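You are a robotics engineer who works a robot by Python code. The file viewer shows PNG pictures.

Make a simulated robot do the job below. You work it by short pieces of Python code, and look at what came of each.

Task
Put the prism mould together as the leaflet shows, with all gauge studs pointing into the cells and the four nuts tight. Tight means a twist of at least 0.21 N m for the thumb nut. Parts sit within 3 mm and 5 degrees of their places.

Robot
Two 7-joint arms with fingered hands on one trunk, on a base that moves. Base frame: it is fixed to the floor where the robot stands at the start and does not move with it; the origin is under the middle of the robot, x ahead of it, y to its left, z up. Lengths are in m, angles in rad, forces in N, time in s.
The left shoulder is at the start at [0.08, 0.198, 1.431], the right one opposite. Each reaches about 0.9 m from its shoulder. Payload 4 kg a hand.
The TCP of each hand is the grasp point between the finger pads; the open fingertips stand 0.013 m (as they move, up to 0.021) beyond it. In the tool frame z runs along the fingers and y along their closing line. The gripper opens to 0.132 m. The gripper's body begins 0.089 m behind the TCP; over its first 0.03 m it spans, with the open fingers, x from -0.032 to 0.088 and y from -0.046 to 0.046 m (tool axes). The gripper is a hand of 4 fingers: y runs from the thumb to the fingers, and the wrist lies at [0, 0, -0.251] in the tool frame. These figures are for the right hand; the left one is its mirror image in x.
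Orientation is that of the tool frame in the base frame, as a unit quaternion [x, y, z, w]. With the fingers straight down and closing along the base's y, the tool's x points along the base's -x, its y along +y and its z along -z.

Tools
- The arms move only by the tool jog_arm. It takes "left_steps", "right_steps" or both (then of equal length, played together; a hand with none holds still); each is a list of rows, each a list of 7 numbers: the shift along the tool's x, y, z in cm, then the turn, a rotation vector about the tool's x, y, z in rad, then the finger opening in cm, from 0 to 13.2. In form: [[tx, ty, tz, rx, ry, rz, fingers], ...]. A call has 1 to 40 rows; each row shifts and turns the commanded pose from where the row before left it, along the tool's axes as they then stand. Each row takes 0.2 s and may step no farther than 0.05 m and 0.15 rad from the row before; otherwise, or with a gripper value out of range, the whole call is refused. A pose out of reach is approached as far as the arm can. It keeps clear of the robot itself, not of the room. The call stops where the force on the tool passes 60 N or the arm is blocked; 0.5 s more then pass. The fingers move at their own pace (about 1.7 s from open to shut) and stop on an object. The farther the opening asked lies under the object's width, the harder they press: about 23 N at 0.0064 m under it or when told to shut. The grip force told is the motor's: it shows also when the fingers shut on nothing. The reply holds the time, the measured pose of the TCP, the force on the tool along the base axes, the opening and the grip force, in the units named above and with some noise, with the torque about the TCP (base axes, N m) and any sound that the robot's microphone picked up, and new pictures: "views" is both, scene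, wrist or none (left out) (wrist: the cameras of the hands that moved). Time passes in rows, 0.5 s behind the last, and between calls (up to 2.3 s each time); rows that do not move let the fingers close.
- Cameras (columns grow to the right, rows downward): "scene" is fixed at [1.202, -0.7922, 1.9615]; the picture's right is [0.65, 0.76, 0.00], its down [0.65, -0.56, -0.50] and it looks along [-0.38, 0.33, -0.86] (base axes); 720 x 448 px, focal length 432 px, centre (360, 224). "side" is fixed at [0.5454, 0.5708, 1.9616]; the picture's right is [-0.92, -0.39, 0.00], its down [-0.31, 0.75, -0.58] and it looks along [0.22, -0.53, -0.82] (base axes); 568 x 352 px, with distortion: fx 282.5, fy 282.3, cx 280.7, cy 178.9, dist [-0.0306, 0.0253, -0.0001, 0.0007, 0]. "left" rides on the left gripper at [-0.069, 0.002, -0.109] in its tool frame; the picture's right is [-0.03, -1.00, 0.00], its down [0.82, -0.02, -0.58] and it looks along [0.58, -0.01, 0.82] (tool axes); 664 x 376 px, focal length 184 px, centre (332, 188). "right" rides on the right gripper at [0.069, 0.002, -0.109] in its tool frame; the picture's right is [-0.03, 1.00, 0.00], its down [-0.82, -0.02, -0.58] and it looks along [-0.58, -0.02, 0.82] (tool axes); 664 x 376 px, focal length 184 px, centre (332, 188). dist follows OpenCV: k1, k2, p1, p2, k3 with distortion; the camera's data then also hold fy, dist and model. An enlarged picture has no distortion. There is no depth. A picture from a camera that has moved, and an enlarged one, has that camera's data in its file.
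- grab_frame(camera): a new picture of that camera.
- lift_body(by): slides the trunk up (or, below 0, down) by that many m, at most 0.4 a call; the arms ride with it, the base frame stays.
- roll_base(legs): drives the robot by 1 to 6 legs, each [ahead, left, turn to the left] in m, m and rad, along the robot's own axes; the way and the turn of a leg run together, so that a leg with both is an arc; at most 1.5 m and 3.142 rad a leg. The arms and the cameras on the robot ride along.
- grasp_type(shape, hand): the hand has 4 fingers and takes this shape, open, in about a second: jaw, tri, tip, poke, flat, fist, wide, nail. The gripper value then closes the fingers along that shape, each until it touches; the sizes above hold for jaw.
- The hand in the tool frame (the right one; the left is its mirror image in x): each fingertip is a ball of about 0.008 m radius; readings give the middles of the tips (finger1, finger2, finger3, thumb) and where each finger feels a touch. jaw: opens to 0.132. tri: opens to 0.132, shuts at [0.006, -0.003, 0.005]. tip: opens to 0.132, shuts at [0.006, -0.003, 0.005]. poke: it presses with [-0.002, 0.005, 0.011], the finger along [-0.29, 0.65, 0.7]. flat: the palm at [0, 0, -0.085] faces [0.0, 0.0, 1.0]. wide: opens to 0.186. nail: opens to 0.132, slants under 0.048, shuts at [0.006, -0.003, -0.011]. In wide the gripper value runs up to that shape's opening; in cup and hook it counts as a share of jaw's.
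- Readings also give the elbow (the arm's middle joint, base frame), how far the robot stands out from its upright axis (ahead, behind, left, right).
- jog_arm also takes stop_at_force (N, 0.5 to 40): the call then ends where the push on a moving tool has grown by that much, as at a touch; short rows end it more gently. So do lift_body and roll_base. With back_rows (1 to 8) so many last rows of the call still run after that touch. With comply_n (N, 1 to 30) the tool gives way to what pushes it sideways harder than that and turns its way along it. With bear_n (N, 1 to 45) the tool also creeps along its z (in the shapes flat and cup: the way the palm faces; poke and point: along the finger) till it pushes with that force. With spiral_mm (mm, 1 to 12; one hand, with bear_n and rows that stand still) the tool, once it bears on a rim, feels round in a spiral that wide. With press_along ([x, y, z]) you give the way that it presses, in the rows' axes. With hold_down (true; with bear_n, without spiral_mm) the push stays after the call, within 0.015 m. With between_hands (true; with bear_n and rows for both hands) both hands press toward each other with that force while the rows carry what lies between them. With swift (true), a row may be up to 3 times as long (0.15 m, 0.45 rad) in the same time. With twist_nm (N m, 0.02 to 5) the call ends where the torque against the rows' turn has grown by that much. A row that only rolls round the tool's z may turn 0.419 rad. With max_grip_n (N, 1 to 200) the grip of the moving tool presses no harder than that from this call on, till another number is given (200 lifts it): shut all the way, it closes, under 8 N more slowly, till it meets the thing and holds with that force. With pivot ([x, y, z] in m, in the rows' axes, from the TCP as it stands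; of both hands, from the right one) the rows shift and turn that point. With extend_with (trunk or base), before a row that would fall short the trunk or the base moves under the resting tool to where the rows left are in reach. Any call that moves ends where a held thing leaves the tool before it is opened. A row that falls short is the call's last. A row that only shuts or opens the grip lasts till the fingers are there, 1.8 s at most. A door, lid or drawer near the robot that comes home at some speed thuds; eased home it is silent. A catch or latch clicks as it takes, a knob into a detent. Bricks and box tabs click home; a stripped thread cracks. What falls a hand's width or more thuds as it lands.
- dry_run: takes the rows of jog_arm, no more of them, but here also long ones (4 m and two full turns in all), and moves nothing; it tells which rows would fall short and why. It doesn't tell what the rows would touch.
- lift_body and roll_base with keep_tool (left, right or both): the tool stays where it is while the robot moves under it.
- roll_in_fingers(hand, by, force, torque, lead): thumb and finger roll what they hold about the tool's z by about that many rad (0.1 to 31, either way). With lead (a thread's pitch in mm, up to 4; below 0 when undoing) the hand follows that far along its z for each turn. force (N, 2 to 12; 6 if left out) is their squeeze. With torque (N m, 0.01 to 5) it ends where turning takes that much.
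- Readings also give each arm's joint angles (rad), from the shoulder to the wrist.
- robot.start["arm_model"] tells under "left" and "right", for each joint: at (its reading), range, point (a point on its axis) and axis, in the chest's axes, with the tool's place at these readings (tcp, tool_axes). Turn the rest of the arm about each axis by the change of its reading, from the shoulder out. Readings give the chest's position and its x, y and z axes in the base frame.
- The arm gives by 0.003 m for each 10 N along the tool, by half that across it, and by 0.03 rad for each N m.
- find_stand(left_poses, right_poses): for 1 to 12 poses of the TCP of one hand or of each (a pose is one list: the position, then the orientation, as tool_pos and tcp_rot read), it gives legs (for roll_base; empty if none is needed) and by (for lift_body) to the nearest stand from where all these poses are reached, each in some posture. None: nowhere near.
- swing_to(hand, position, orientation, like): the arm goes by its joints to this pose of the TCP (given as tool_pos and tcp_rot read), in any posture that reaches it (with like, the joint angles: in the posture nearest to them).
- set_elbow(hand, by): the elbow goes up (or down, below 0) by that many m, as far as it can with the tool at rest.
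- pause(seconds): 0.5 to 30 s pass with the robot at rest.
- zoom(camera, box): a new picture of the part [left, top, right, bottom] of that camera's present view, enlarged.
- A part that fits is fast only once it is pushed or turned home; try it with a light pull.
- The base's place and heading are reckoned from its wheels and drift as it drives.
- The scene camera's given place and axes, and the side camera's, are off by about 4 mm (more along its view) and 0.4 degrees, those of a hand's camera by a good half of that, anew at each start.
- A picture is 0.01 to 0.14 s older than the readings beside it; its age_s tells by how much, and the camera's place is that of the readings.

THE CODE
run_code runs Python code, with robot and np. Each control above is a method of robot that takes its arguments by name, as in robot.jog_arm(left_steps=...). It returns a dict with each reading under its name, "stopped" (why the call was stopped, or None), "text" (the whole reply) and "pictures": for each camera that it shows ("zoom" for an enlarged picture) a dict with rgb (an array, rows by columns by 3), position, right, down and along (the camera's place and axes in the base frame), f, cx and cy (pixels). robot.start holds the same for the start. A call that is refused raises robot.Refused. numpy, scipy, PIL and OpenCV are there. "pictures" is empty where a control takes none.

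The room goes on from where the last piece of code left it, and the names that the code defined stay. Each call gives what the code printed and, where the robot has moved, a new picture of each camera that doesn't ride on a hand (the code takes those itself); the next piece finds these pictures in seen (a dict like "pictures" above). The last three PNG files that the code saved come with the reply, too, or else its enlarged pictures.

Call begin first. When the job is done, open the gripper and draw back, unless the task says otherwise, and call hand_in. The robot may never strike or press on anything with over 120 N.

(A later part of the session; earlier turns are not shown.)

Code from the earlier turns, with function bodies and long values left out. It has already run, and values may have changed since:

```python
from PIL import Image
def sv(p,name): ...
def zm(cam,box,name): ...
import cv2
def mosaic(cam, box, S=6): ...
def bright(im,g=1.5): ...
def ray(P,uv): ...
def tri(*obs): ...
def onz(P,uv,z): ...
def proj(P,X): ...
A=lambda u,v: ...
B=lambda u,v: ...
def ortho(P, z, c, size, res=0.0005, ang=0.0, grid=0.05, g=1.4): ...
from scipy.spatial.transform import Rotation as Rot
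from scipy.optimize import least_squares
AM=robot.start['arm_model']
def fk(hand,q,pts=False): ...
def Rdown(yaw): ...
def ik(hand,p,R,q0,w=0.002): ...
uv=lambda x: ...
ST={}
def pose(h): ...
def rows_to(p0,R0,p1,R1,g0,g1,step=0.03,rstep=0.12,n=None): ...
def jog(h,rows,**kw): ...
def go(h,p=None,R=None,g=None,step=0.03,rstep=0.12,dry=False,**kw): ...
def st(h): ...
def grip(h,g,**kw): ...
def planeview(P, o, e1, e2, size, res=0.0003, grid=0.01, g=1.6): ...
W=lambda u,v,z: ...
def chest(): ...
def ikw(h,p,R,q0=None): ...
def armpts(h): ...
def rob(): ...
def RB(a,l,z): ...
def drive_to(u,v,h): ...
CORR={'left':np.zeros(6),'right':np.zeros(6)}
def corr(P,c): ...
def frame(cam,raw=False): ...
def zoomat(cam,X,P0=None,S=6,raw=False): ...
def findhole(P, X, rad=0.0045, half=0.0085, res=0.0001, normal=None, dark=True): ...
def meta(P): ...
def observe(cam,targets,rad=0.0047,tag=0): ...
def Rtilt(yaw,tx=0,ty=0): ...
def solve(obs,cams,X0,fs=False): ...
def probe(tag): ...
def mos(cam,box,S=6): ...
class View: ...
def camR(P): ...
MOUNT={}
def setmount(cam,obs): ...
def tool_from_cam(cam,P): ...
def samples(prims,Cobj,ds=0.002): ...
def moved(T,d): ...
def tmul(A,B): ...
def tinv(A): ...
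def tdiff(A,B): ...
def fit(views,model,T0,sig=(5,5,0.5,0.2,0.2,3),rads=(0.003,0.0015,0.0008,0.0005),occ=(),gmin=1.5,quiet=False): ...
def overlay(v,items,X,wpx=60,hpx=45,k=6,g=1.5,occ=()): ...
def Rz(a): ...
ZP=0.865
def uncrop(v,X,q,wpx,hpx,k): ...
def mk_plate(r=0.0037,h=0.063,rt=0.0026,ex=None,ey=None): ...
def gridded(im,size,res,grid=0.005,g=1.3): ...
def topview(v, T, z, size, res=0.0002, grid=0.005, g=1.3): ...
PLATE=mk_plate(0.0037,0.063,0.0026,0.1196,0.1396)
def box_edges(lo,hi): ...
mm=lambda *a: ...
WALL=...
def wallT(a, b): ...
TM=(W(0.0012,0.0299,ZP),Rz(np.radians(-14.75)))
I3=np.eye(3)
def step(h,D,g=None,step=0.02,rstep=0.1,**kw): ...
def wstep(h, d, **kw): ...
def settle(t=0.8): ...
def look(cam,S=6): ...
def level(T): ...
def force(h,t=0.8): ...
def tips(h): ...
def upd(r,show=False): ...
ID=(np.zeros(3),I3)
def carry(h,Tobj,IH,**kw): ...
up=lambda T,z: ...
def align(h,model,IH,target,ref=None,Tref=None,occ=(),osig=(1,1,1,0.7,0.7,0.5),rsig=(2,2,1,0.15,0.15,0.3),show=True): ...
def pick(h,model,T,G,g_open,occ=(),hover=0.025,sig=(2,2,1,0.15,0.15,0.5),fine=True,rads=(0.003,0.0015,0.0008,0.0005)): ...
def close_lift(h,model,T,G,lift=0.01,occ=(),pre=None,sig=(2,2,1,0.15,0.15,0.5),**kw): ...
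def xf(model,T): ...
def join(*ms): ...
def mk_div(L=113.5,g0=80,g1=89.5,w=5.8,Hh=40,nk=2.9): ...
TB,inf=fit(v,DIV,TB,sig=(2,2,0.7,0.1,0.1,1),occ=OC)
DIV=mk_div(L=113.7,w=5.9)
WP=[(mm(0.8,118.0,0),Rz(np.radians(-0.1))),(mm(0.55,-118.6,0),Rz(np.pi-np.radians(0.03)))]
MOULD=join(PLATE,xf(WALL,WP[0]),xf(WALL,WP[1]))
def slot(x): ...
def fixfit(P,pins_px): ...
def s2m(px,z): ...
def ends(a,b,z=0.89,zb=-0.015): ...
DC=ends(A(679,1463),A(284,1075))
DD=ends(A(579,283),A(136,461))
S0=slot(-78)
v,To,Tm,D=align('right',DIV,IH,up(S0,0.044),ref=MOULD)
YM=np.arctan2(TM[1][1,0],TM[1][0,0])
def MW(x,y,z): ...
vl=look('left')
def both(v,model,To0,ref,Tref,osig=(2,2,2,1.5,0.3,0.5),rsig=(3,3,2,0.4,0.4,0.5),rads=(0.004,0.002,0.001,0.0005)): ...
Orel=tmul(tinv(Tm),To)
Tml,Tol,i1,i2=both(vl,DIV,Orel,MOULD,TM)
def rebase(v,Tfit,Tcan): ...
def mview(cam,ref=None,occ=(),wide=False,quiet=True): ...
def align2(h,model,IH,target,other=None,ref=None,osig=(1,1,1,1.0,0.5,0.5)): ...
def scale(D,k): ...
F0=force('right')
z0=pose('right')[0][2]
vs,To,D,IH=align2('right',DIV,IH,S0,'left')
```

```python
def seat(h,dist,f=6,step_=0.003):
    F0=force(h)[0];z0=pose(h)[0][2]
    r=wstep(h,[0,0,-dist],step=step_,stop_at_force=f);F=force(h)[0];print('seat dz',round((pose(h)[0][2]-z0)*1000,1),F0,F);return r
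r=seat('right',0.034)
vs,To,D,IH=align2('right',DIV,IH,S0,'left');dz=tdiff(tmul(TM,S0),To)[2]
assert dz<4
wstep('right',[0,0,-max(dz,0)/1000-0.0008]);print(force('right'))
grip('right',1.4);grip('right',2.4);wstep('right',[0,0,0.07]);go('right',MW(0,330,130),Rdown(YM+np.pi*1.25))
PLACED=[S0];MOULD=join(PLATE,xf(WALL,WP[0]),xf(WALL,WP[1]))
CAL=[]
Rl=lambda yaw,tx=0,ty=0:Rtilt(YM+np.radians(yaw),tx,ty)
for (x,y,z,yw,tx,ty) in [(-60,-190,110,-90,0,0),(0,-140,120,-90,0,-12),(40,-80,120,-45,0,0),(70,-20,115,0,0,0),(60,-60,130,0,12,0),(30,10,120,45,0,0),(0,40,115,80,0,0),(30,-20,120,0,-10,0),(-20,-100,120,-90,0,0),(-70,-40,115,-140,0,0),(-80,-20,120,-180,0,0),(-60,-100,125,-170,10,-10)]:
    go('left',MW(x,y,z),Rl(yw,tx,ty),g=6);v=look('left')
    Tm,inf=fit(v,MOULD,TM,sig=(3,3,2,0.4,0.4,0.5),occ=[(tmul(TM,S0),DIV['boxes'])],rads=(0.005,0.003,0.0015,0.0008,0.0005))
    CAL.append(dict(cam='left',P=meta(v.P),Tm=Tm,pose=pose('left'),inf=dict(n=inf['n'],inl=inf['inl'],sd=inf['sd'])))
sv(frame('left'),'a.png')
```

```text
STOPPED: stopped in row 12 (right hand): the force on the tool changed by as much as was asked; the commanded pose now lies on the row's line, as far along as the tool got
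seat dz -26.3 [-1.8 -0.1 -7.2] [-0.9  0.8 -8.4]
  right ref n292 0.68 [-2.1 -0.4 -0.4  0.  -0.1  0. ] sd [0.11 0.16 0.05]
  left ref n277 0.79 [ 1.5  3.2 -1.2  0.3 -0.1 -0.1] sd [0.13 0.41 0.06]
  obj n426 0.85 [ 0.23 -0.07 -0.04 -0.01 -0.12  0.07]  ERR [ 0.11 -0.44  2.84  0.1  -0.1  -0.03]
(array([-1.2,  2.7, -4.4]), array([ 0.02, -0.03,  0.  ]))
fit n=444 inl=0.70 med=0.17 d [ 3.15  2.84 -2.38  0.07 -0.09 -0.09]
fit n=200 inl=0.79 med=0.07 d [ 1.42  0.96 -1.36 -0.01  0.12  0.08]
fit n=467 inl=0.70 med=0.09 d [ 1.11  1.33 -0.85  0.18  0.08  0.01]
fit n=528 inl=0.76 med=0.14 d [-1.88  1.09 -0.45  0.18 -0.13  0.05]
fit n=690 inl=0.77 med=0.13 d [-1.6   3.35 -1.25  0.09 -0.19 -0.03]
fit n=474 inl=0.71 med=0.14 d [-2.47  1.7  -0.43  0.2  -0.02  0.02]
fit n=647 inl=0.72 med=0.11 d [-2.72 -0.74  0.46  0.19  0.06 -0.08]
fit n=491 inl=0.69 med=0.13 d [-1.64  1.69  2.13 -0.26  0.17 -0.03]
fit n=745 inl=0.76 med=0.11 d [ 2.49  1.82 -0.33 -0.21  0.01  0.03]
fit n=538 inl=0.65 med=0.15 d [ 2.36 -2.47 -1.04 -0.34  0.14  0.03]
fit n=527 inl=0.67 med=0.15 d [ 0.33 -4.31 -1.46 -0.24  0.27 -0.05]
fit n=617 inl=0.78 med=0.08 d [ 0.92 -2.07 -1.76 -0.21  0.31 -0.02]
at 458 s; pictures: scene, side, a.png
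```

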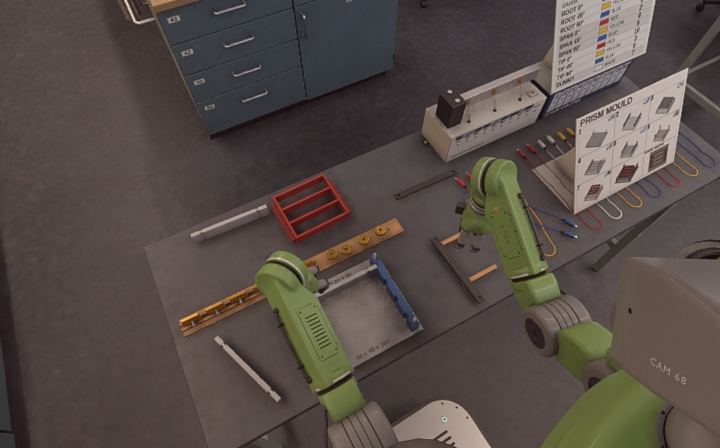

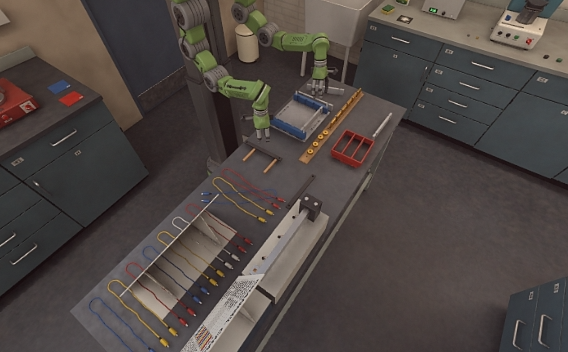

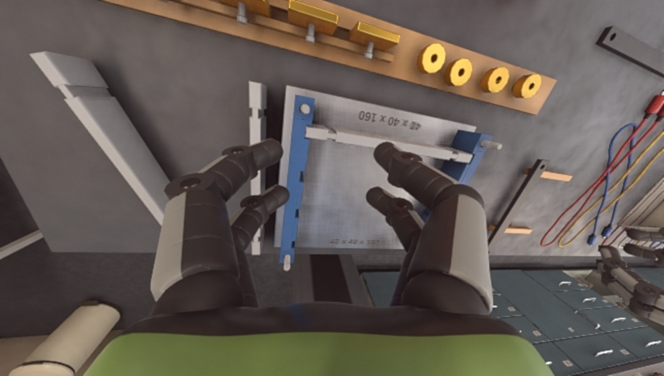

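```python
pts=np.array([mm(a*100,b*118,z) for a in(1,-1) for b in(1,-1) for z in(0,60)])
def hres(p):
    out=[];Tq=moved(TM,p[6:])
    for c in CAL:
        X=tmul(tinv((c['P']['position'],camR(c['P']))),c['Tm']);P=corr(c['P'],p[:6]);T=tmul((P['position'],camR(P)),X)
        out.append((pts@T[1].T+T[0]-pts@Tq[1].T-Tq[0]).ravel()*1000/3)
    return np.r_[np.concatenate(out),p[:3]/0.003*0.5,p[3:6]/0.005*0.5,p[8]/0.0005,p[9:11]/0.0005]
s=least_squares(hres,np.zeros(12),x_scale=0.001);print(s.x*1000,np.sqrt(np.mean(s.fun[:-9]**2))*3)
CORR['left']=s.x[:6].copy();setmount('left',CAL)
# fingers in the picture as a check
def fingercheck(h):
    v=look(h);im,f=v.crop(v.Tt[0],160,120,4);im=bright(im,1.6).copy()
    for t in np.array(ST[h+'_fingertips']):
        X=v.Tt[0]+v.Tt[1]@t;c=f(proj(v.P,X));cv2.circle(im,tuple(int(x) for x in c),int(4*v.P['f']*0.008/((X-v.C)@v.P['along'])),(255,255,0),1)
    return im
grip('left',2.4);Image.fromarray(np.hstack([fingercheck('left'),fingercheck('right')])).save('a.png')
FLL=np.diag([-1.,1,-1])  # left hand: camera on the object's +x side
GL=(mm(0,0,37),FLL)
T=tmul(TM,DC);H=up(tmul(T,GL),0.05);go('left',H[0]+[0,0,0.05],H[1]);go('left',H[0],H[1])
v=look('left');T,inf=fit(v,DIV,T,sig=(6,6,0.7,0.1,0.1,2),rads=(0.006,0.004,0.002,0.001,0.0005));st('left')
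Image.fromarray(overlay(v,[(DIV,T)],v.Tt[0]+v.Tt[1]@mm(-20,0,20),200,260,2)).save('b.png')
```

```text
[ 2.7296 -1.5854 -1.1133 -3.8754 -0.1372  2.3078 -0.1731 -0.2817 -0.0569  0.0053  0.0555 -2.1787] 0.8501990193773015
left [-0.0709 -0.0009 -0.11  ] [[-0.0233 -0.9997 -0.0009]
 [ 0.814  -0.0185 -0.5806]
 [ 0.5804 -0.0143  0.8142]]
fit n=193 inl=0.65 med=0.21 d [-5.72  0.98 -0.07 -0.01 -0.01 -0.15]
left p [ 0.8389 -0.6776  0.989 ] uv [-0.0469 -0.1234] yaw 125.80 z [-0.0611  0.2004 -0.9778] F [0.0, -0.3, 0.2] T [0.03, 0.01, 0.01] gap 0.0235 0.1 q [0.136, -0.408, 1.646, 0.379, 2.747, 1.857, -3.012]
at 464 s; pictures: scene, side, a.png, b.png
```

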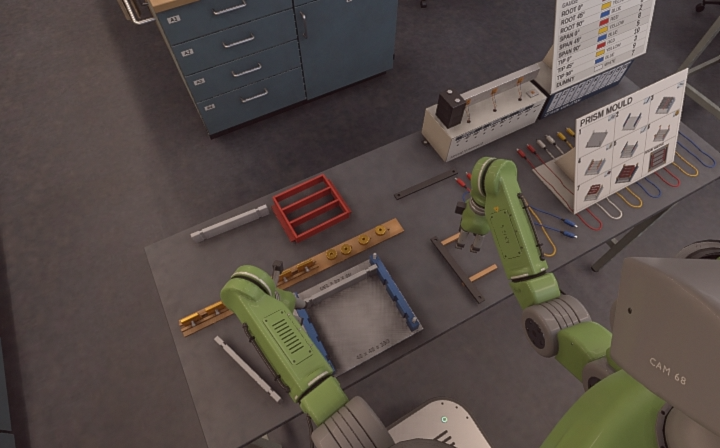

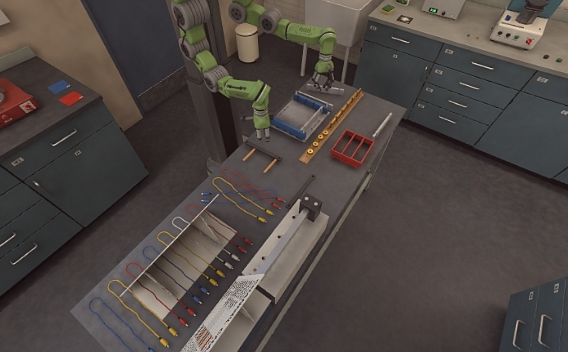

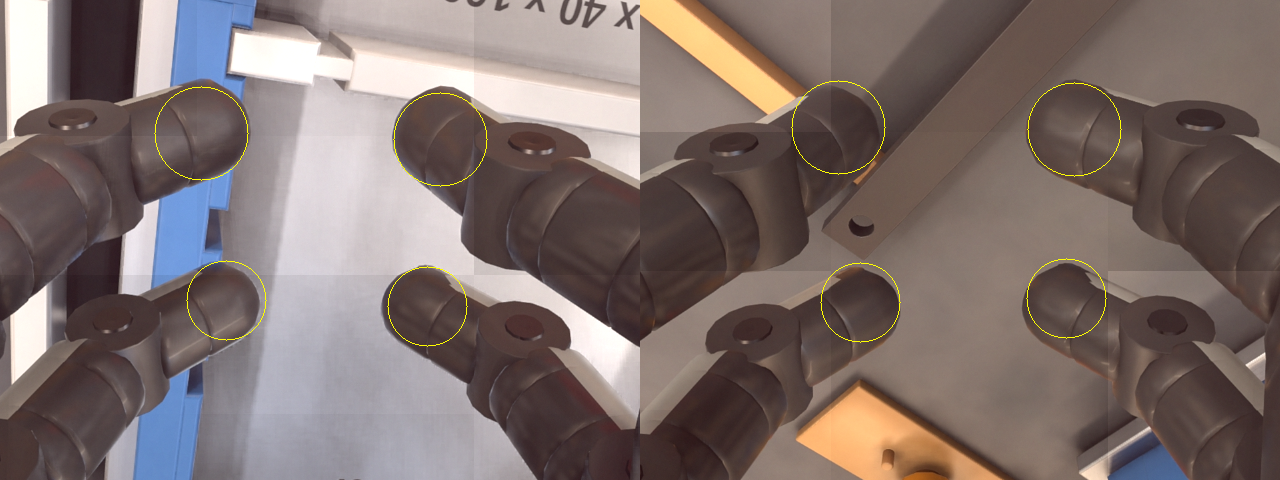

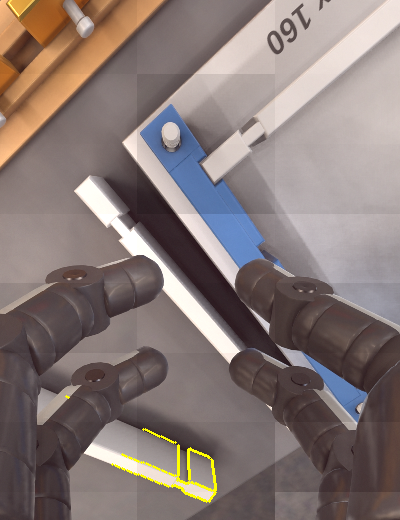

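```python
r=wstep('left',[0,0,0.01]);st('left');print([l for l in r['text'].split('\n') if ':' not in l[:28] or 'short' in l or 'reach' in l])
_go=go
def yawof(R): return np.arctan2(-R[0,1],R[1,1])
def go(h,p=None,R=None,g=None,check=True,**kw):
    p0,R0=pose(h);p=p0 if p is None else np.asarray(p,float);R=R0 if R is None else R
    if R0[2,2]<-0.7 and R[2,2]<-0.7:
        c,C=chest();sh=c+C@np.array(AM[h]['point'][1]);az=lambda x:np.arctan2(*(x-sh)[1::-1])
        wr=lambda a:(a+np.pi)%(2*np.pi)-np.pi
        d=wr(yawof(R)-yawof(R0));da=wr(az(p)-az(p0));sg=1 if h=='left' else -1;q7=ST[h+'_joint angles'][6]
        cand=[x for x in (d,d-2*np.pi*np.sign(d)) if abs(q7+sg*(x-da))<2.9]
        if not cand: cand=[min((d,d-2*np.pi*np.sign(d)),key=lambda x:abs(q7+sg*(x-da)))];print('q7 tight',q7+sg*(cand[0]-da))
        d=cand[0]
        if abs(d)>2.6:
            n=int(np.ceil(abs(d)/2.0));y0=yawof(R0)
            for i in range(1,n):
                r=_go(h,p0+(p-p0)*i/n,Rdown(y0+d*i/n),g,**kw)
                if r['stopped']: raise RuntimeError('stopped')
    r=_go(h,p,R,g,**kw);p1,R1=pose(h);e=np.linalg.norm(p1-p);a=np.degrees(Rot.from_matrix(R1.T@R).magnitude())
    if check and (e>0.005 or a>1.5): st(h);raise RuntimeError('fell short by %.4f m %.1f deg'%(e,a))
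    return r
T=tmul(TM,DC);H=up(tmul(T,GL),0.05)
go('left',MW(0,-200,135),Rdown(YM-np.pi*0.75));go('left',H[0]+[0,0,0.05],H[1]);go('left',H[0],H[1])
v=look('left');T,inf=fit(v,DIV,T,sig=(6,6,0.7,0.1,0.1,2),rads=(0.006,0.004,0.002,0.001,0.0005));st('left')
Image.fromarray(overlay(v,[(DIV,T)],v.Tt[0]+v.Tt[1]@mm(-20,0,20),200,260,2)).save('b.png')
```

```text
left p [ 0.8414 -0.676   0.9975] uv [-0.0448 -0.1213] yaw 126.33 z [-0.0647  0.1993 -0.9778] F [0.6, -0.1, -0.3] T [-0.01, 0.02, -0.02] gap 0.0235 0.0 q [0.131, -0.414, 1.667, 0.382, 2.735, 1.88, -3.005]
["left joints allow a turn about the tool's z of: [0.0, -6.283]", 'trunk travel left (down, up): [-0.842, -0.002]']
fit n=328 inl=0.87 med=0.07 d [-5.68  0.03  0.39 -0.   -0.01 -0.14]
left p [ 0.8482 -0.821   0.9376] uv [-0.0072 -0.2615] yaw 6.42 z [-0.0022  0.0039 -1.    ] F [1.1, -0.8, -0.4] T [-0.02, 0.01, -0.03] gap 0.0235 0.1 q [0.361, -0.129, 0.827, 1.122, 2.309, 2.293, 0.71]
at 477 s; pictures: scene, side, b.png
```

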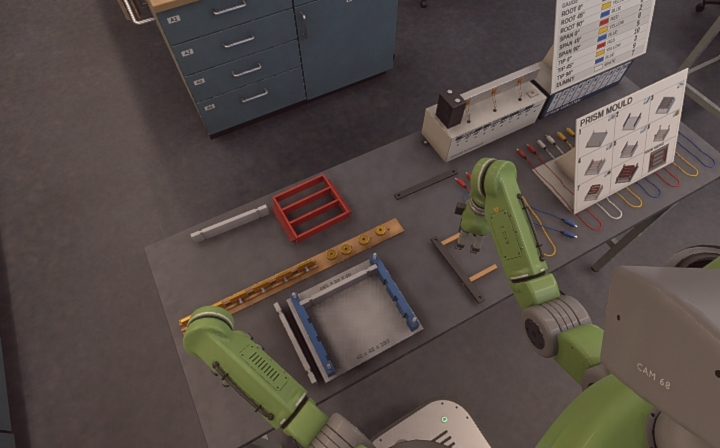

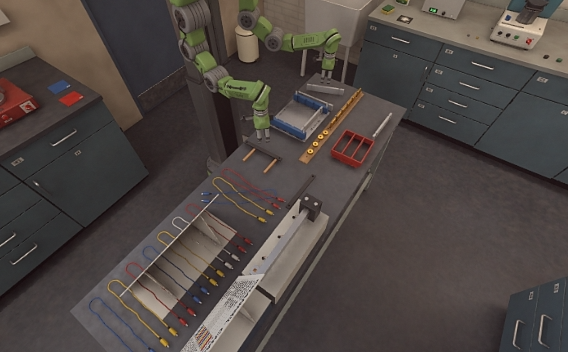

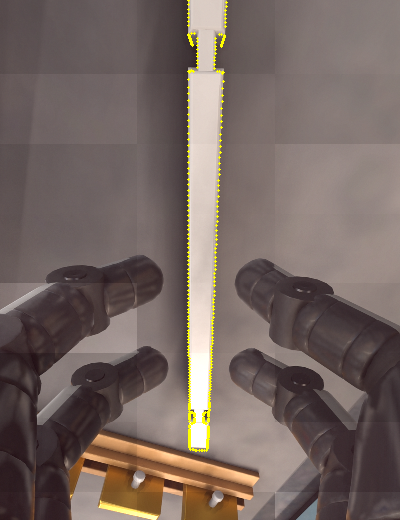

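```python
def close_lift(h,model,T,G,lift=0.01,occ=(),pre=None,sig=(2,2,0.7,0.05,0.1,0.5),sig2=(1,0.5,0.7,0.1,0.5,0.5),**kw):
    if pre: grip(h,pre)
    grip(h,0,**kw);v=look(h);T,inf=fit(v,model,level(T),sig=sig,occ=occ);IH=tmul(tinv(v.Tt),T);print('tool in obj',tdiff(tmul(T,G),v.Tt).round(2));tips(h)
    wstep(h,[0,0,lift],step=0.004);v=look(h);print('F',ST[h+'_ft_force'],ST[h+'_wrist_torque'])
    T,inf=fit(v,model,tmul(v.Tt,IH),sig=sig2);return v,T,tmul(tinv(v.Tt),T)
def refnow(): return join(MOULD,dict(prims=[],boxes=sum([xf(DIV,(S[0],Rz(np.pi/2)))['boxes'] for S in PLACED],[])))
def insert_div(h,IH,x,obs=True):
    S=slot(x);S=S if h=='right' else (S[0],S[1]@Rz(np.pi));o='left' if h=='right' else 'right';sg=1 if h=='left' else -1
    carry(h,tmul(TM,up(S,0.085)),IH,step=0.02)
    go(o,MW(x,sg*300,125),Rdown(YM-np.pi/2),g=13.2);go(o,MW(x,sg*215,85),Rdown(YM-np.pi/2))
    carry(h,tmul(TM,up(S,0.052)),IH,step=0.01,stop_at_force=4)
    for i in range(4):
        vs,To,D,IH=align2(h,DIV,IH,up(S,0.0435),o,refnow());e=tdiff(tmul(TM,up(S,0.0435)),To)
        if i and abs(e[0])<0.5 and abs(e[1])+abs(e[5])*2<0.6 and abs(e[3])<0.5: break
        step(h,scale(D,1 if i==0 else 0.8))
    r=seat(h,0.012,5,0.001)
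    vs,To,D,IH=align2(h,DIV,IH,S,o,refnow())
    Image.fromarray(overlay(vs[1],[(DIV,To),(refnow(),TM)],MW(x,sg*110,50),80,70,6,g=1.1)).save('a.png')
    return S,IH,r,tdiff(tmul(TM,S),To)
def finish_div(h,IH,S):
    o='left' if h=='right' else 'right'
    r=seat(h,0.034);vs,To,D,IH=align2(h,DIV,IH,S,o,refnow());dz=tdiff(tmul(TM,S),To)[2]
    assert dz<4.5
    wstep(h,[0,0,-max(dz,0)/1000-0.0008]);print(force(h))
    grip(h,1.4);grip(h,2.2);wstep(h,[0,0,0.075]);PLACED.append(S)
v,T,D=pick('left',DIV,T,GL,2.4)
r=step('left',D,step=0.005,stop_at_force=4)
v,T,IH=close_lift('left',DIV,T,GL,pre=1.5)
wstep('left',[0,0,0.095],step=0.015)
S,IH,r,e=insert_div('left',IH,-26)
if not r['stopped'] and e[2]<36: finish_div('left',IH,S)
```

```text
fit n=312 inl=0.92 med=0.09 d [ 0.41  0.32  0.31  0.   -0.02  0.04]
fit n=312 inl=0.92 med=0.08 d [-0.19 -0.22  0.5  -0.01 -0.03 -0.08]
to grasp [ 0.78 -1.24 17.48  0.1   0.16  0.14]
fit n=252 inl=0.90 med=0.09 d [ 1.02 -0.97 -0.27 -0.   -0.02  0.04]
tool in obj [ 0.55  0.02  0.56  0.   -0.08  0.01]
gap 0.0144 F 23.0 tips [[-18.1, 10.8, 2.9], [17.0, 11.2, 2.7], [18.1, -10.3, 3.0], [-17.9, -10.5, 2.9]] touch [[-18.2, 5.5, 2.7], [18.5, 6.1, 2.7], [18.4, -6.7, 2.7], [-18.6, -5.1, 3.0]]
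F [0.3, -1.3, -7.4] [0.02, 0.02, 0.02]
fit n=252 inl=0.88 med=0.07 d [-0.08 -0.06  0.12 -0.   -0.04 -0.22]
  left ref n86 0.73 [-1.4  0.3 -1.   0.1  0.1 -0.1] sd [0.19 0.37 0.11]
  right ref n367 0.78 [-0.2  0.4 -1.1  0.  -0.2  0. ] sd [0.1  0.21 0.04]
  obj n474 0.88 [-0.05  0.03  0.15  0.06 -0.09  0.03]  ERR [ 0.89 -0.76  8.9   0.02 -0.38  0.22]
  left ref n66 0.97 [-0.6 -0.7 -0.1  0.   0.  -0.1] sd [0.2  0.45 0.11]
  right ref n370 0.76 [-0.2  0.4 -1.   0.  -0.2  0. ] sd [0.1  0.21 0.04]
  obj n500 0.88 [ 0.11 -0.09 -0.15 -0.09 -0.09  0.02]  ERR [-0.36 -1.04 -0.78 -0.24  0.17  0.27]
  left ref n75 0.96 [-0.7  1.3 -0.9  0.1  0.1 -0.1] sd [0.15 0.43 0.09]
  right ref n367 0.79 [-0.2  0.5 -0.9  0.  -0.2  0. ] sd [0.09 0.2  0.04]
  obj n452 0.82 [-0.04  0.34  0.03  0.54  0.07  0.09]  ERR [-0.49  0.88 -0.97  0.83 -0.04 -0.15]
  left ref n85 0.82 [-1.7  0.4 -0.1  0.  -0.1 -0. ] sd [0.16 0.49 0.11]
  right ref n370 0.73 [-0.3  0.1 -1.3 -0.  -0.2  0. ] sd [0.11 0.22 0.04]
  obj n406 0.73 [-0.   -0.11 -0.33 -0.08  0.03  0.06]  ERR [-0.18  1.11 -0.15 -0.17  0.06 -0.17]
seat dz -10.3 [ 0.5  0.6 -8.4] [-0.7  0.4 -7.5]
  left ref n72 1.00 [-0.1  0.6 -0.6  0.1 -0.  -0.1] sd [0.19 0.47 0.12]
  right ref n367 0.63 [-0.2  0.7 -1.  -0.  -0.2  0. ] sd [0.12 0.26 0.05]
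  obj n495 0.77 [ 0.01  0.09 -0.1   0.16  0.03 -0.04]  ERR [ 0.21  0.68 31.88  0.09  0.11  0.35]
seat dz -32.8 [ 0.  -0.4 -8.3] [-1.7 -2.2 -1.3]
  left ref n104 0.86 [-0.5  0.2 -0.   0.1 -0.1 -0. ] sd [0.15 0.55 0.11]
  right ref n358 0.55 [-0.4  0.3 -1.4 -0.  -0.3  0. ] sd [0.11 0.2  0.05]
  obj n472 0.88 [ 0.34  0.16 -0.18  0.08 -0.1  -0.19]  ERR [ 1.03 -0.22 -0.15  0.13 -0.14  0.05]
(array([-1. , -1.9, -0.7]), array([-0.06,  0.04, -0.07]))
at 519 s; pictures: scene, side, a.png
```

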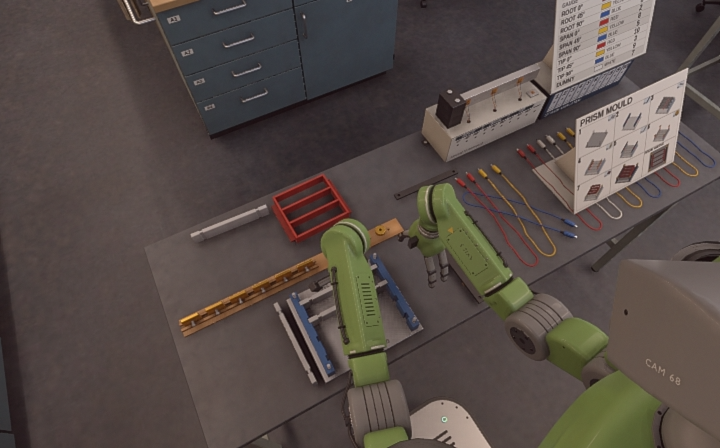

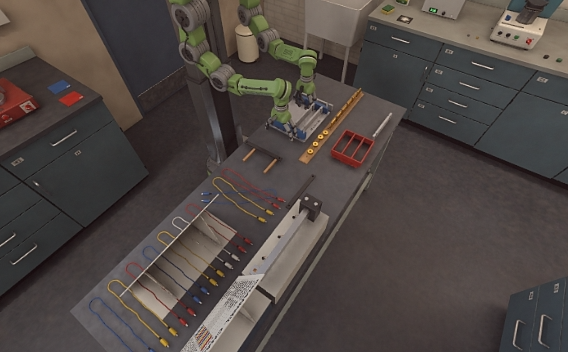

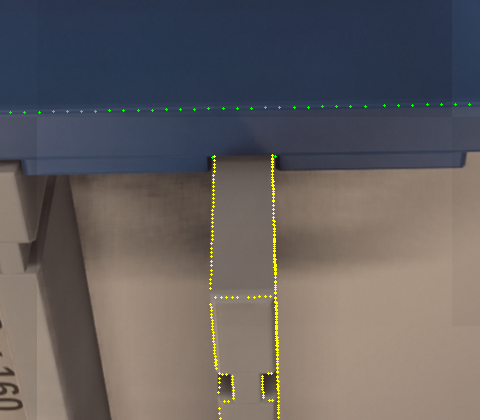

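```python
Rx=lambda a:Rot.from_euler('x',a).as_matrix()
GB=(mm(0,-1.3,36.5),Rx(np.radians(15))@FLL)
go('right',MW(0,300,125),Rdown(YM-np.pi/2))
T=level(TB);OC=[(TM,MOULD['boxes'])]
go('left',MW(0,-165,125),Rdown(YM))
v,T,D=pick('left',DIV,T,GB,2.1,occ=OC,hover=0.04)
D1=tmul(tinv(v.Tt),up(tmul(level(T),GB),0.012));r=step('left',D1,step=0.004,stop_at_force=3)
v=look('left');T,inf=fit(v,DIV,T,sig=(2,2,0.7,0.1,0.1,0.5),occ=OC);D=tmul(tinv(v.Tt),tmul(level(T),GB));print(tdiff(ID,D))
r=step('left',D,step=0.003,stop_at_force=3)
v=look('left');T,inf=fit(v,DIV,T,sig=(2,2,0.7,0.1,0.1,0.5),occ=OC);print(tdiff(tmul(level(T),GB),v.Tt));tips('left')
Image.fromarray(overlay(v,[(DIV,T)],v.Tt[0],240,200,3)).save('a.png')
```

```text
fit n=380 inl=0.89 med=0.07 d [ 0.55  1.42 -1.1   0.07  0.02 -0.08]
fit n=396 inl=0.90 med=0.07 d [ 0.11 -1.15 -0.07  0.03  0.05 -0.06]
to grasp [ 0.41 -8.66 27.67  0.11  0.16 -0.  ]
fit n=418 inl=0.89 med=0.10 d [-0.05  0.71  0.5   0.05  0.04  0.06]
[-0.2677 -1.9293 12.9941  0.2016  0.1498 -0.0233]
STOPPED: stopped in row 5 (left hand): the force on the tool changed by as much as was asked; the commanded pose now lies on the row's line, as far along as the tool got
fit n=398 inl=0.85 med=0.10 d [-0.41 -0.17  0.49  0.06  0.06  0.  ]
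[ 0.7377  0.3201 -2.1738  0.2443 -0.054   0.1036]
gap 0.0227 F 0.1 tips [[-17.9, 18.0, 5.4], [17.8, 17.8, 4.9], [18.1, -18.0, 5.5], [-17.5, -19.0, 6.0]] touch [[-18.8, 40.5, -5.4], None, None, None]
at 534 s; pictures: scene, side, a.png
```

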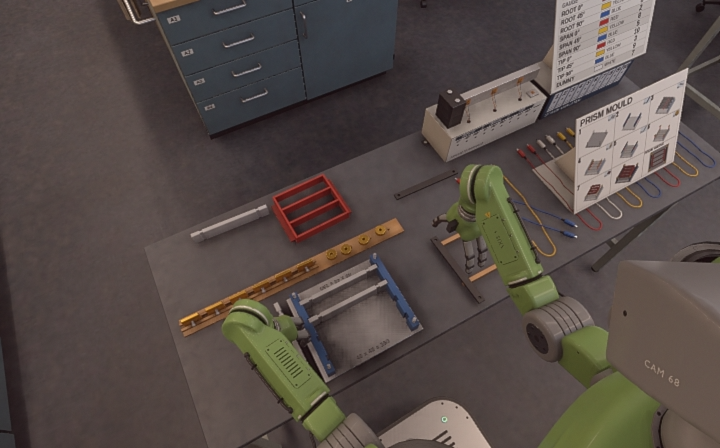

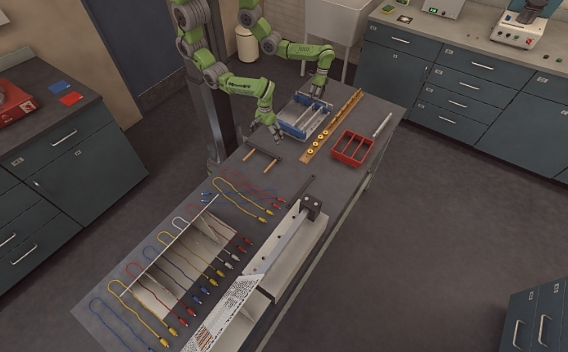

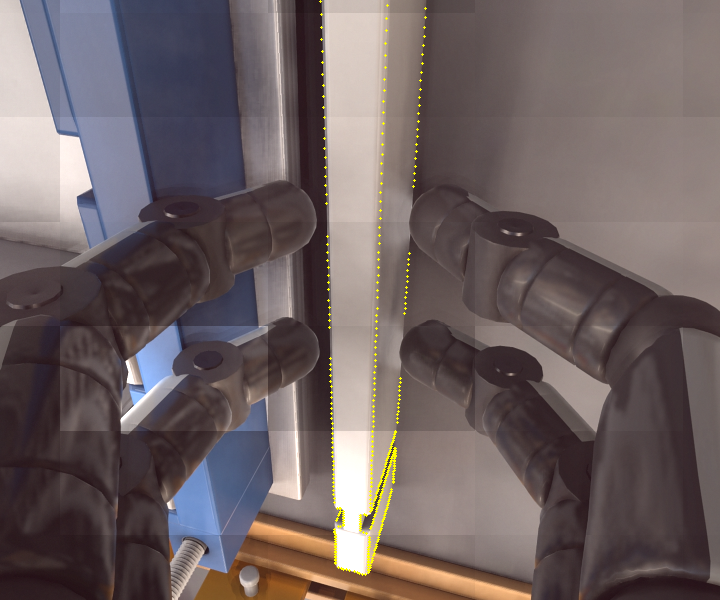

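```python
grip('left',1.45);tips('left')
r=wstep('left',[0,0,-0.0035],step=0.001,stop_at_force=3)
v,T,IH=close_lift('left',DIV,T,GB,occ=OC,sig=(2,2,0.7,5,0.1,0.5),sig2=(1,1,1,5,0.5,0.5),lift=0.008)
print('roll',tdiff(level(T),T),'IH',tdiff(GB,tinv(IH)));tips('left')
Image.fromarray(overlay(v,[(DIV,T)],v.Tt[0],240,200,2.5)).save('a.png')
```

```text
gap 0.016 F 9.0 tips [[-18.1, 11.1, 2.9], [17.8, 11.5, 3.2], [17.5, -12.3, 3.4], [-17.7, -12.8, 3.9]] touch [[-18.2, 5.0, 2.0], [18.5, 6.1, 2.0], [18.0, -6.1, 5.2], [-18.0, -6.7, 3.9]]
STOPPED: stopped in row 4 (left hand): the force on the tool changed by as much as was asked; the commanded pose now lies on the row's line, as far along as the tool got
fit n=358 inl=0.94 med=0.09 d [ 0.83 -0.45  1.04  4.3   0.04 -0.08]
tool in obj [ 0.56  1.96 -0.28  4.77  0.   -0.06]
gap 0.0153 F 23.1 tips [[-18.4, 9.5, 4.1], [18.1, 10.5, 3.3], [17.8, -12.8, 3.0], [-17.2, -11.6, 3.8]] touch [[-18.1, 4.3, 2.2], [18.1, 4.9, 1.7], [18.3, -6.7, 3.3], [-17.5, -7.0, 3.9]]
F [0.7, 0.6, -7.5] [-0.05, 0.01, -0.02]
fit n=363 inl=0.93 med=0.07 d [ 0.02  1.74 -0.04  3.09 -0.04 -0.37]
roll [ 0.      0.      0.      7.558  -0.0124  0.0008] IH [ 0.5593  2.2384 -0.2583  7.8585  0.1208 -0.4116]
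gap 0.0153 F 22.8 tips [[-18.4, 9.5, 4.1], [18.1, 10.5, 3.3], [17.8, -12.8, 3.0], [-17.2, -11.6, 3.8]] touch [[-18.2, 4.8, 1.2], [18.5, 5.6, 2.5], [17.9, -7.6, 3.2], [-18.0, -6.9, 3.9]]
at 539 s; pictures: scene, side, a.png
```

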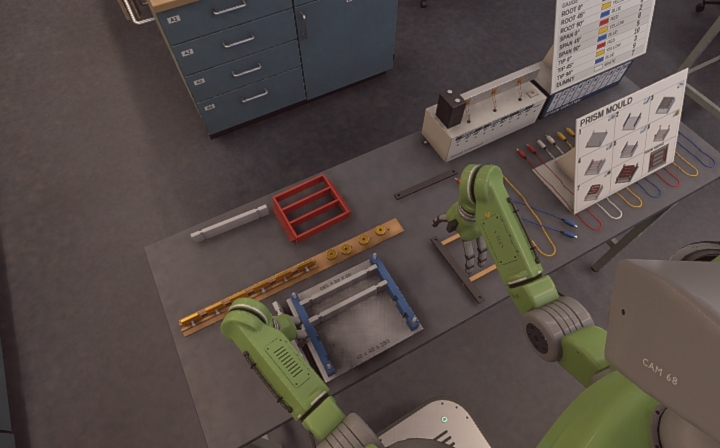

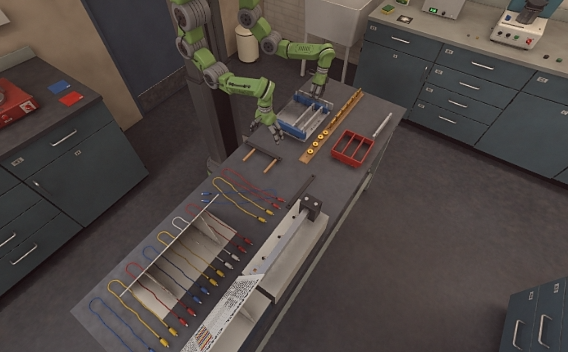

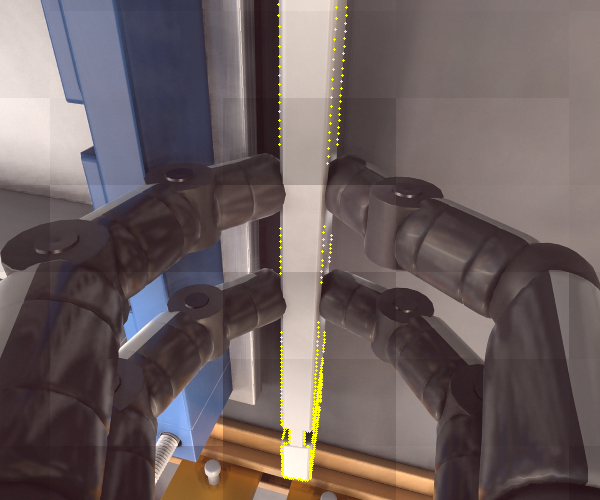

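```python
wstep('left',[0,0,0.10],step=0.01)
v=look('left');T,inf=fit(v,DIV,tmul(v.Tt,IH),sig=(1,1,1,3,0.5,0.5));IH=tmul(tinv(v.Tt),T);print('IH',tdiff(GB,tinv(IH)))
def insert_div(h,IH,x,rollsig=1.0):
    S=slot(x);S=S if h=='right' else (S[0],S[1]@Rz(np.pi));o='left' if h=='right' else 'right';sg=1 if h=='left' else -1
    carry(h,tmul(TM,up(S,0.085)),IH,step=0.02)
    go(o,MW(min(x,55),sg*300,125),Rdown(YM-np.pi/2),g=13.2);go(o,MW(min(x,55),sg*215,85),Rdown(YM-np.pi/2))
    carry(h,tmul(TM,up(S,0.052)),IH,step=0.01,stop_at_force=4)
    for i in range(4):
        vs,To,D,IH=align2(h,DIV,IH,up(S,0.0435),o,refnow(),osig=(1,1,1,rollsig,0.5,0.5));e=tdiff(tmul(TM,up(S,0.0435)),To)
        if i and abs(e[0])<0.6 and abs(e[1])+abs(e[5])*2<0.9 and abs(e[3])<0.6: break
        step(h,scale(D,1 if i==0 else 0.6))
    r=seat(h,0.012,5,0.001)
    vs,To,D,IH=align2(h,DIV,IH,S,o,refnow())
    Image.fromarray(overlay(vs[1],[(DIV,To),(refnow(),TM)],MW(x,sg*110,50),80,70,6,g=1.1)).save('a.png')
    return S,IH,r,tdiff(tmul(TM,S),To)
S,IH,r,e=insert_div('left',IH,78,2.0)
if not r['stopped'] and e[2]<36: finish_div('left',IH,S)
```

```text
fit n=365 inl=0.95 med=0.06 d [-0.08  0.16 -0.27  0.16  0.12 -0.02]
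IH [ 0.56    2.2507 -0.5355  8.0165  0.0055 -0.4578]
right p [ 1.022  -0.3404  0.9497] uv [0.0602 0.245 ] yaw -104.70 z [-0.0012  0.0016 -1.    ] F [-0.3, 0.2, -0.4] T [-0.01, 0.0, -0.05] gap 0.1297 0.0 q [-0.11, -0.506, 0.984, 1.386, 2.253, 2.367, -0.742]
Traceback (most recent call last):
  File "code61", line 16, in <module>
    S,IH,r,e=insert_div('left',IH,78,2.0)
             ~~~~~~~~~~^^^^^^^^^^^^^^^^^^
  File "code61", line 6, in insert_div
    go(o,MW(min(x,55),sg*300,125),Rdown(YM-np.pi/2),g=13.2);go(o,MW(min(x,55),sg*215,85),Rdown(YM-np.pi/2))
                                                            ~~^^^^^^^^^^^^^^^^^^^^^^^^^^^^^^^^^^^^^^^^^^^^^
  File "code57", line 19, in go
    if check and (e>0.005 or a>1.5): st(h);raise RuntimeError('fell short by %.4f m %.1f deg'%(e,a))
                                           ^^^^^^^^^^^^^^^^^^^^^^^^^^^^^^^^^^^^^^^^^^^^^^^^^^^^^^^^^
RuntimeError: fell short by 0.0058 m 0.1 deg
at 549 s; pictures: scene, side, 2498_zoom.png, 2499_zoom.png, 2500_zoom.png
```

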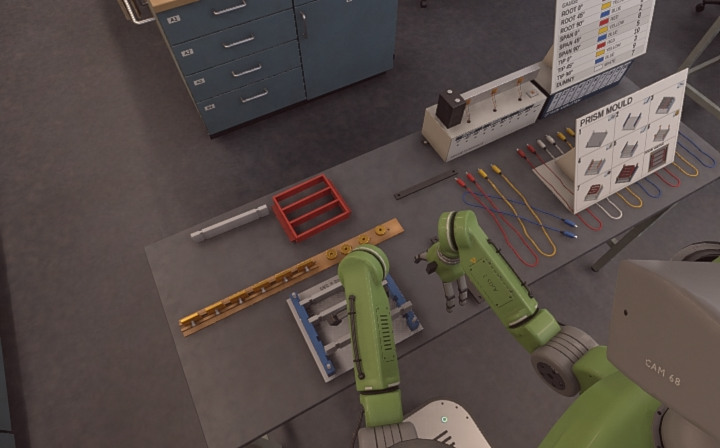

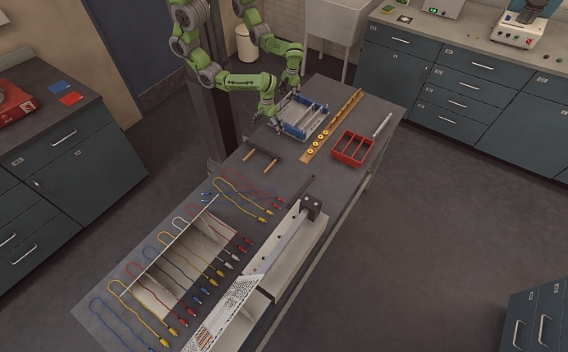

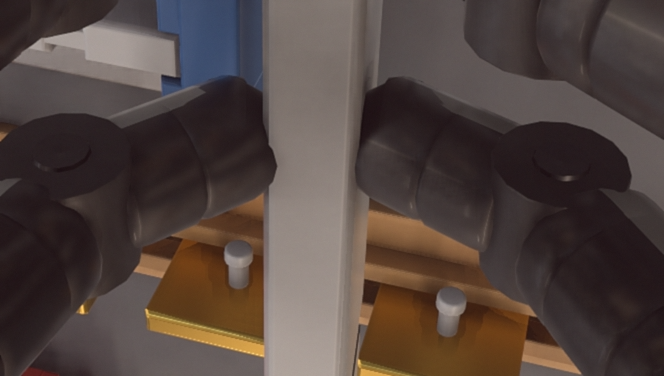

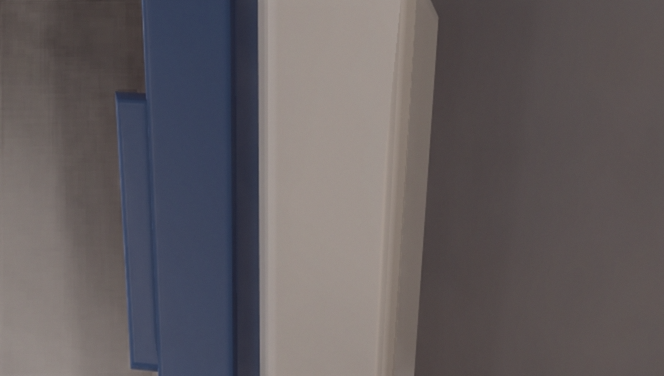

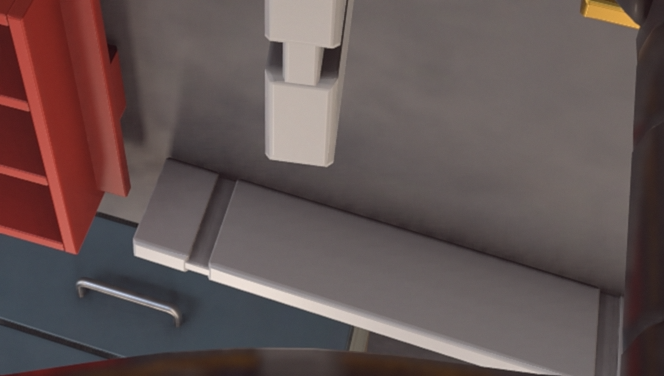

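```python
_go2=go
def go(h,p=None,R=None,g=None,check=True,**kw):
    p0,R0=pose(h);p=p0 if p is None else np.asarray(p,float);R=R0 if R is None else R
    r=_go2(h,p,R,g,check=False,**kw);p1,R1=pose(h);e=np.linalg.norm(p1-p);a=np.degrees(Rot.from_matrix(R1.T@R).magnitude())
    if check and (e>0.009 or a>2): st(h);raise RuntimeError('fell short by %.4f m %.1f deg'%(e,a))
    return r
S,IH,r,e=insert_div('left',IH,78,2.0)
if not r['stopped'] and e[2]<36: finish_div('left',IH,S)
```

```text
left ref n213 0.63 [-1.2  1.5  0.3  0.   0.1 -0.3] sd [0.14 0.25 0.08]
  right ref n323 0.69 [-0.7 -0.1 -0.5 -0.1  0.1  0.1] sd [0.11 0.36 0.04]
  obj n582 0.87 [ 0.08  1.06  0.03  1.67 -0.09 -0.26]  ERR [ 1.74  2.84  9.67  1.69 -0.28 -0.18]
  left ref n216 0.66 [ 0.1  0.7  0.8  0.1  0.  -0.2] sd [0.14 0.24 0.08]
  right ref n319 0.71 [-0.8 -0.2 -0.5 -0.1  0.1  0. ] sd [0.12 0.37 0.05]
  obj n604 0.88 [ 0.04  0.02 -0.14 -0.24 -0.08 -0.12]  ERR [ 0.65 -0.04 -0.73  0.01 -0.09 -0.32]
  left ref n221 0.61 [ 0.1  0.7  0.8  0.1 -0.  -0.2] sd [0.14 0.24 0.08]
  right ref n318 0.70 [-0.7 -0.2 -0.4 -0.1  0.1  0.1] sd [0.11 0.37 0.05]
  obj n605 0.87 [ 0.01  0.01  0.    0.02 -0.    0.  ]  ERR [ 0.23  0.29 -0.73  0.01 -0.1  -0.32]
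  left ref n209 0.66 [-1.2 -0.6 -0.2  0.   0.  -0.2] sd [0.14 0.23 0.08]
  right ref n318 0.72 [-0.8 -0.2 -0.4 -0.1  0.1  0.1] sd [0.11 0.37 0.05]
  obj n601 0.86 [-0.02  0.01 -0.02 -0.01 -0.04 -0.01]  ERR [ 0.15 -0.24 -0.4  -0.34  0.07  0.16]
seat dz -12.9 [-0.2  0.7 -6.8] [-0.1  0.5 -7.7]
  left ref n224 0.62 [-0.8  0.6  0.2  0.   0.  -0.2] sd [0.15 0.25 0.08]
  right ref n304 0.73 [-0.8 -0.2 -0.6 -0.   0.1  0. ] sd [0.14 0.37 0.06]
  obj n598 0.84 [ 0.07  0.17  0.17  0.39 -0.07  0.  ]  ERR [ 0.35 -0.28 30.62  0.08  0.01  0.16]
seat dz -31.9 [ 0.   0.6 -8.1] [-0.2 -1.3 -3.7]
  left ref n220 0.65 [-1.1  1.4 -0.5  0.   0.  -0.2] sd [0.16 0.28 0.08]
  right ref n288 0.69 [-0.9 -0.1 -0.6 -0.1  0.1 -0.1] sd [0.12 0.36 0.06]
  obj n572 0.81 [-0.06  0.09  0.16  0.08  0.12 -0.04]  ERR [-0.17  0.06 -0.85  0.04  0.14  0.15]
(array([-0.7, -0.4, -2.3]), array([0.  , 0.  , 0.01]))
at 575 s; pictures: scene, side, a.png
```

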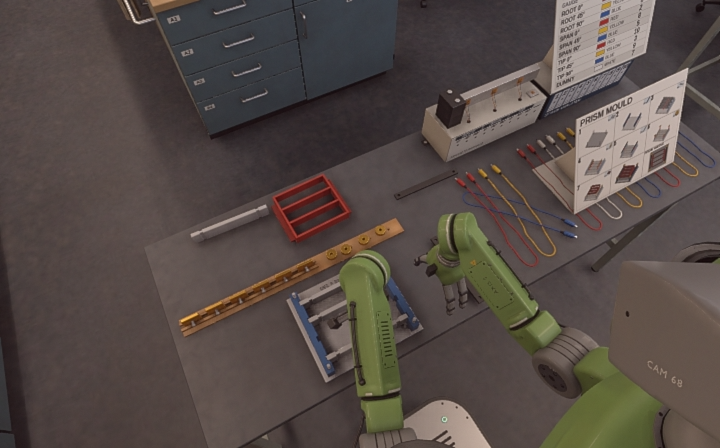

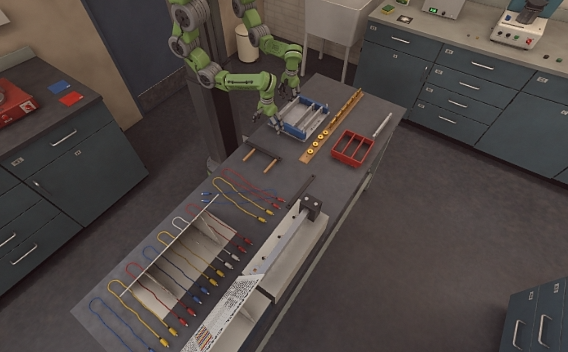

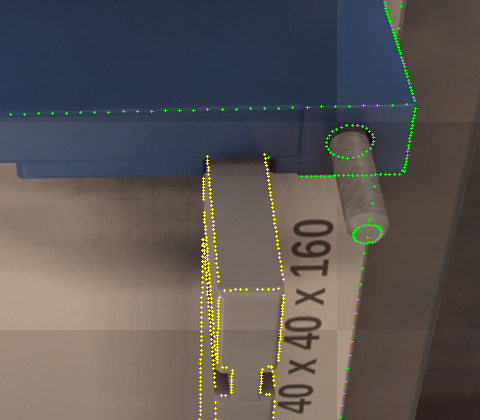

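```python
go('left',MW(-20,-150,135),Rdown(YM-np.pi/2));go('right',MW(-20,250,135),Rdown(YM-np.pi/2))
def robm(): c,h=rob();return (TM[1].T@(c-TM[0]))[:2].round(3),round(np.degrees(h-YM),1)
print(robm())
r=upd(robot.roll_base(legs=[[0.26,0,0]]));print(robm(),ST['stands out'])
T=tmul(TM,(DD[0],DD[1]@Rz(np.pi)));H=up(tmul(T,GL),0.05)
go('left',H[0]+[0,0,0.04],H[1],g=2.4);go('left',H[0],H[1]);st('left')
v=look('left');T,inf=fit(v,DIV,T,sig=(8,8,0.7,0.1,0.1,2),rads=(0.008,0.005,0.003,0.002,0.001,0.0005))
Image.fromarray(overlay(v,[(DIV,T)],v.Tt[0]+v.Tt[1]@mm(-20,0,20),200,260,2)).save('b.png')
```

```text
(array([0.467, 0.071]), np.float64(182.1))
(array([0.208, 0.063]), np.float64(181.6)) [0.565, 0.275, 0.297, 0.292]
left p [ 0.4718 -0.6145  0.9369] uv [-0.419 -0.14 ] yaw -106.26 z [-0.0032 -0.0024 -1.    ] F [0.3, 0.8, 0.8] T [-0.01, -0.03, 0.01] gap 0.0246 0.0 q [0.061, 0.48, 0.548, 0.55, 2.524, 1.911, -0.735]
fit n=480 inl=0.74 med=0.23 d [-2.67  3.09  0.35 -0.17 -0.01 -0.6 ]
at 584 s; pictures: scene, side, b.png
```

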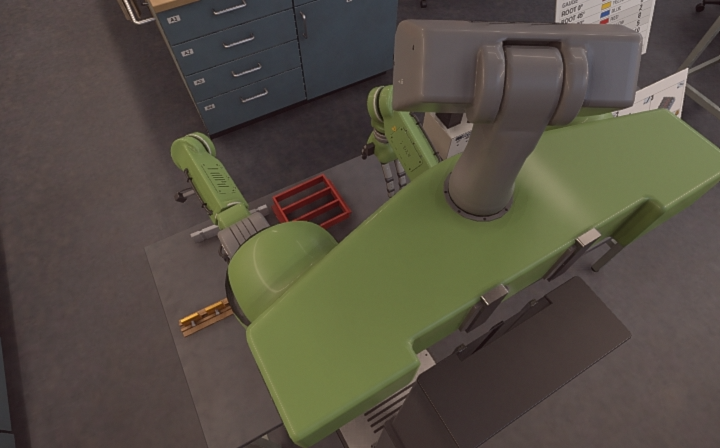

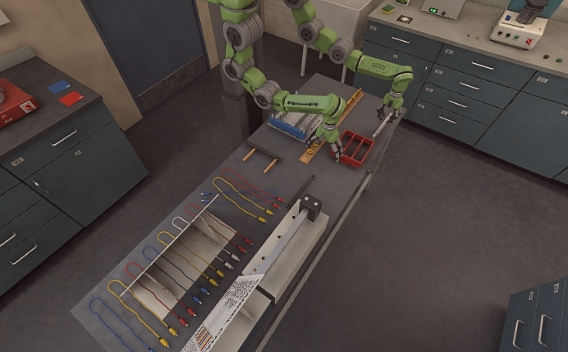

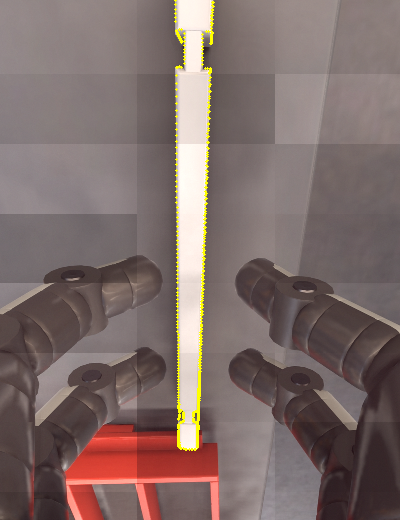

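```python
v,T,D=pick('left',DIV,T,GL,2.4)
r=step('left',D,step=0.005,stop_at_force=4)
v,T,IH=close_lift('left',DIV,T,GL,pre=1.7)
wstep('left',[0.03,0,0.11],step=0.015)
r=upd(robot.roll_base(legs=[[-0.18,0,0]]));print(robm())
def relocate(cam,ref=None):
    global TM,YM
    v=look(cam);ref=refnow() if ref is None else ref;best=None
    for dx in(-0.005,0,0.005):
        for dy in(-0.005,0,0.005):
            T,inf=fit(v,ref,moved(TM,np.r_[dx,dy,0,0,0,0]),sig=(5,5,1,0.15,0.15,1.0),rads=(0.004,0.002,0.001,0.0005),quiet=True)
            if best is None or inf['inl']*inf['n']>best[1]['inl']*best[1]['n']: best=(T,inf)
    T,inf=best;print('relocate',inf['n'],round(inf['inl'],2),tdiff(TM,T).round(2),inf['sd'].round(2))
    TM=(np.r_[T[0][:2],ZP],level(T)[1]);YM=np.arctan2(TM[1][1,0],TM[1][0,0]);return v,T
go('right',MW(0,215,100),Rdown(YM-np.pi/2));v,T=relocate('right')
Image.fromarray(overlay(v,[(refnow(),T)],MW(0,60,30),400,200,2.5,g=1.1)).save('a.png')
```

```text
fit n=316 inl=0.77 med=0.05 d [ 0.39  2.16  0.74 -0.01 -0.01 -0.07]
fit n=312 inl=0.83 med=0.07 d [-1.51 -2.22  0.57  0.02 -0.01  0.04]
to grasp [ 0.95  0.37 17.23 -0.02  0.16  0.05]
fit n=254 inl=0.82 med=0.03 d [ 0.32  1.57  0.04 -0.   -0.01  0.07]
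tool in obj [ 0.57  0.16  1.19 -0.18 -0.05  0.29]
gap 0.014 F 23.0 tips [[-17.8, 10.6, 3.0], [17.6, 9.6, 2.3], [18.6, -11.4, 4.7], [-18.0, -11.4, 3.6]] touch [[-18.2, 6.5, 3.7], [17.7, 6.1, 3.6], [18.3, -6.7, 4.5], [-18.1, -5.8, 4.1]]
F [0.5, -0.5, -8.4] [0.02, -0.04, 0.0]
fit n=253 inl=0.84 med=0.04 d [ 0.04  0.02 -0.06 -0.   -0.1  -0.12]
(array([0.385, 0.064]), np.float64(181.3))
relocate 519 0.64 [-1.52  1.07 -0.86  0.01 -0.24 -0.09] [0.06 0.14 0.12 0.05 0.05 0.04]
at 601 s; pictures: scene, side, a.png
```

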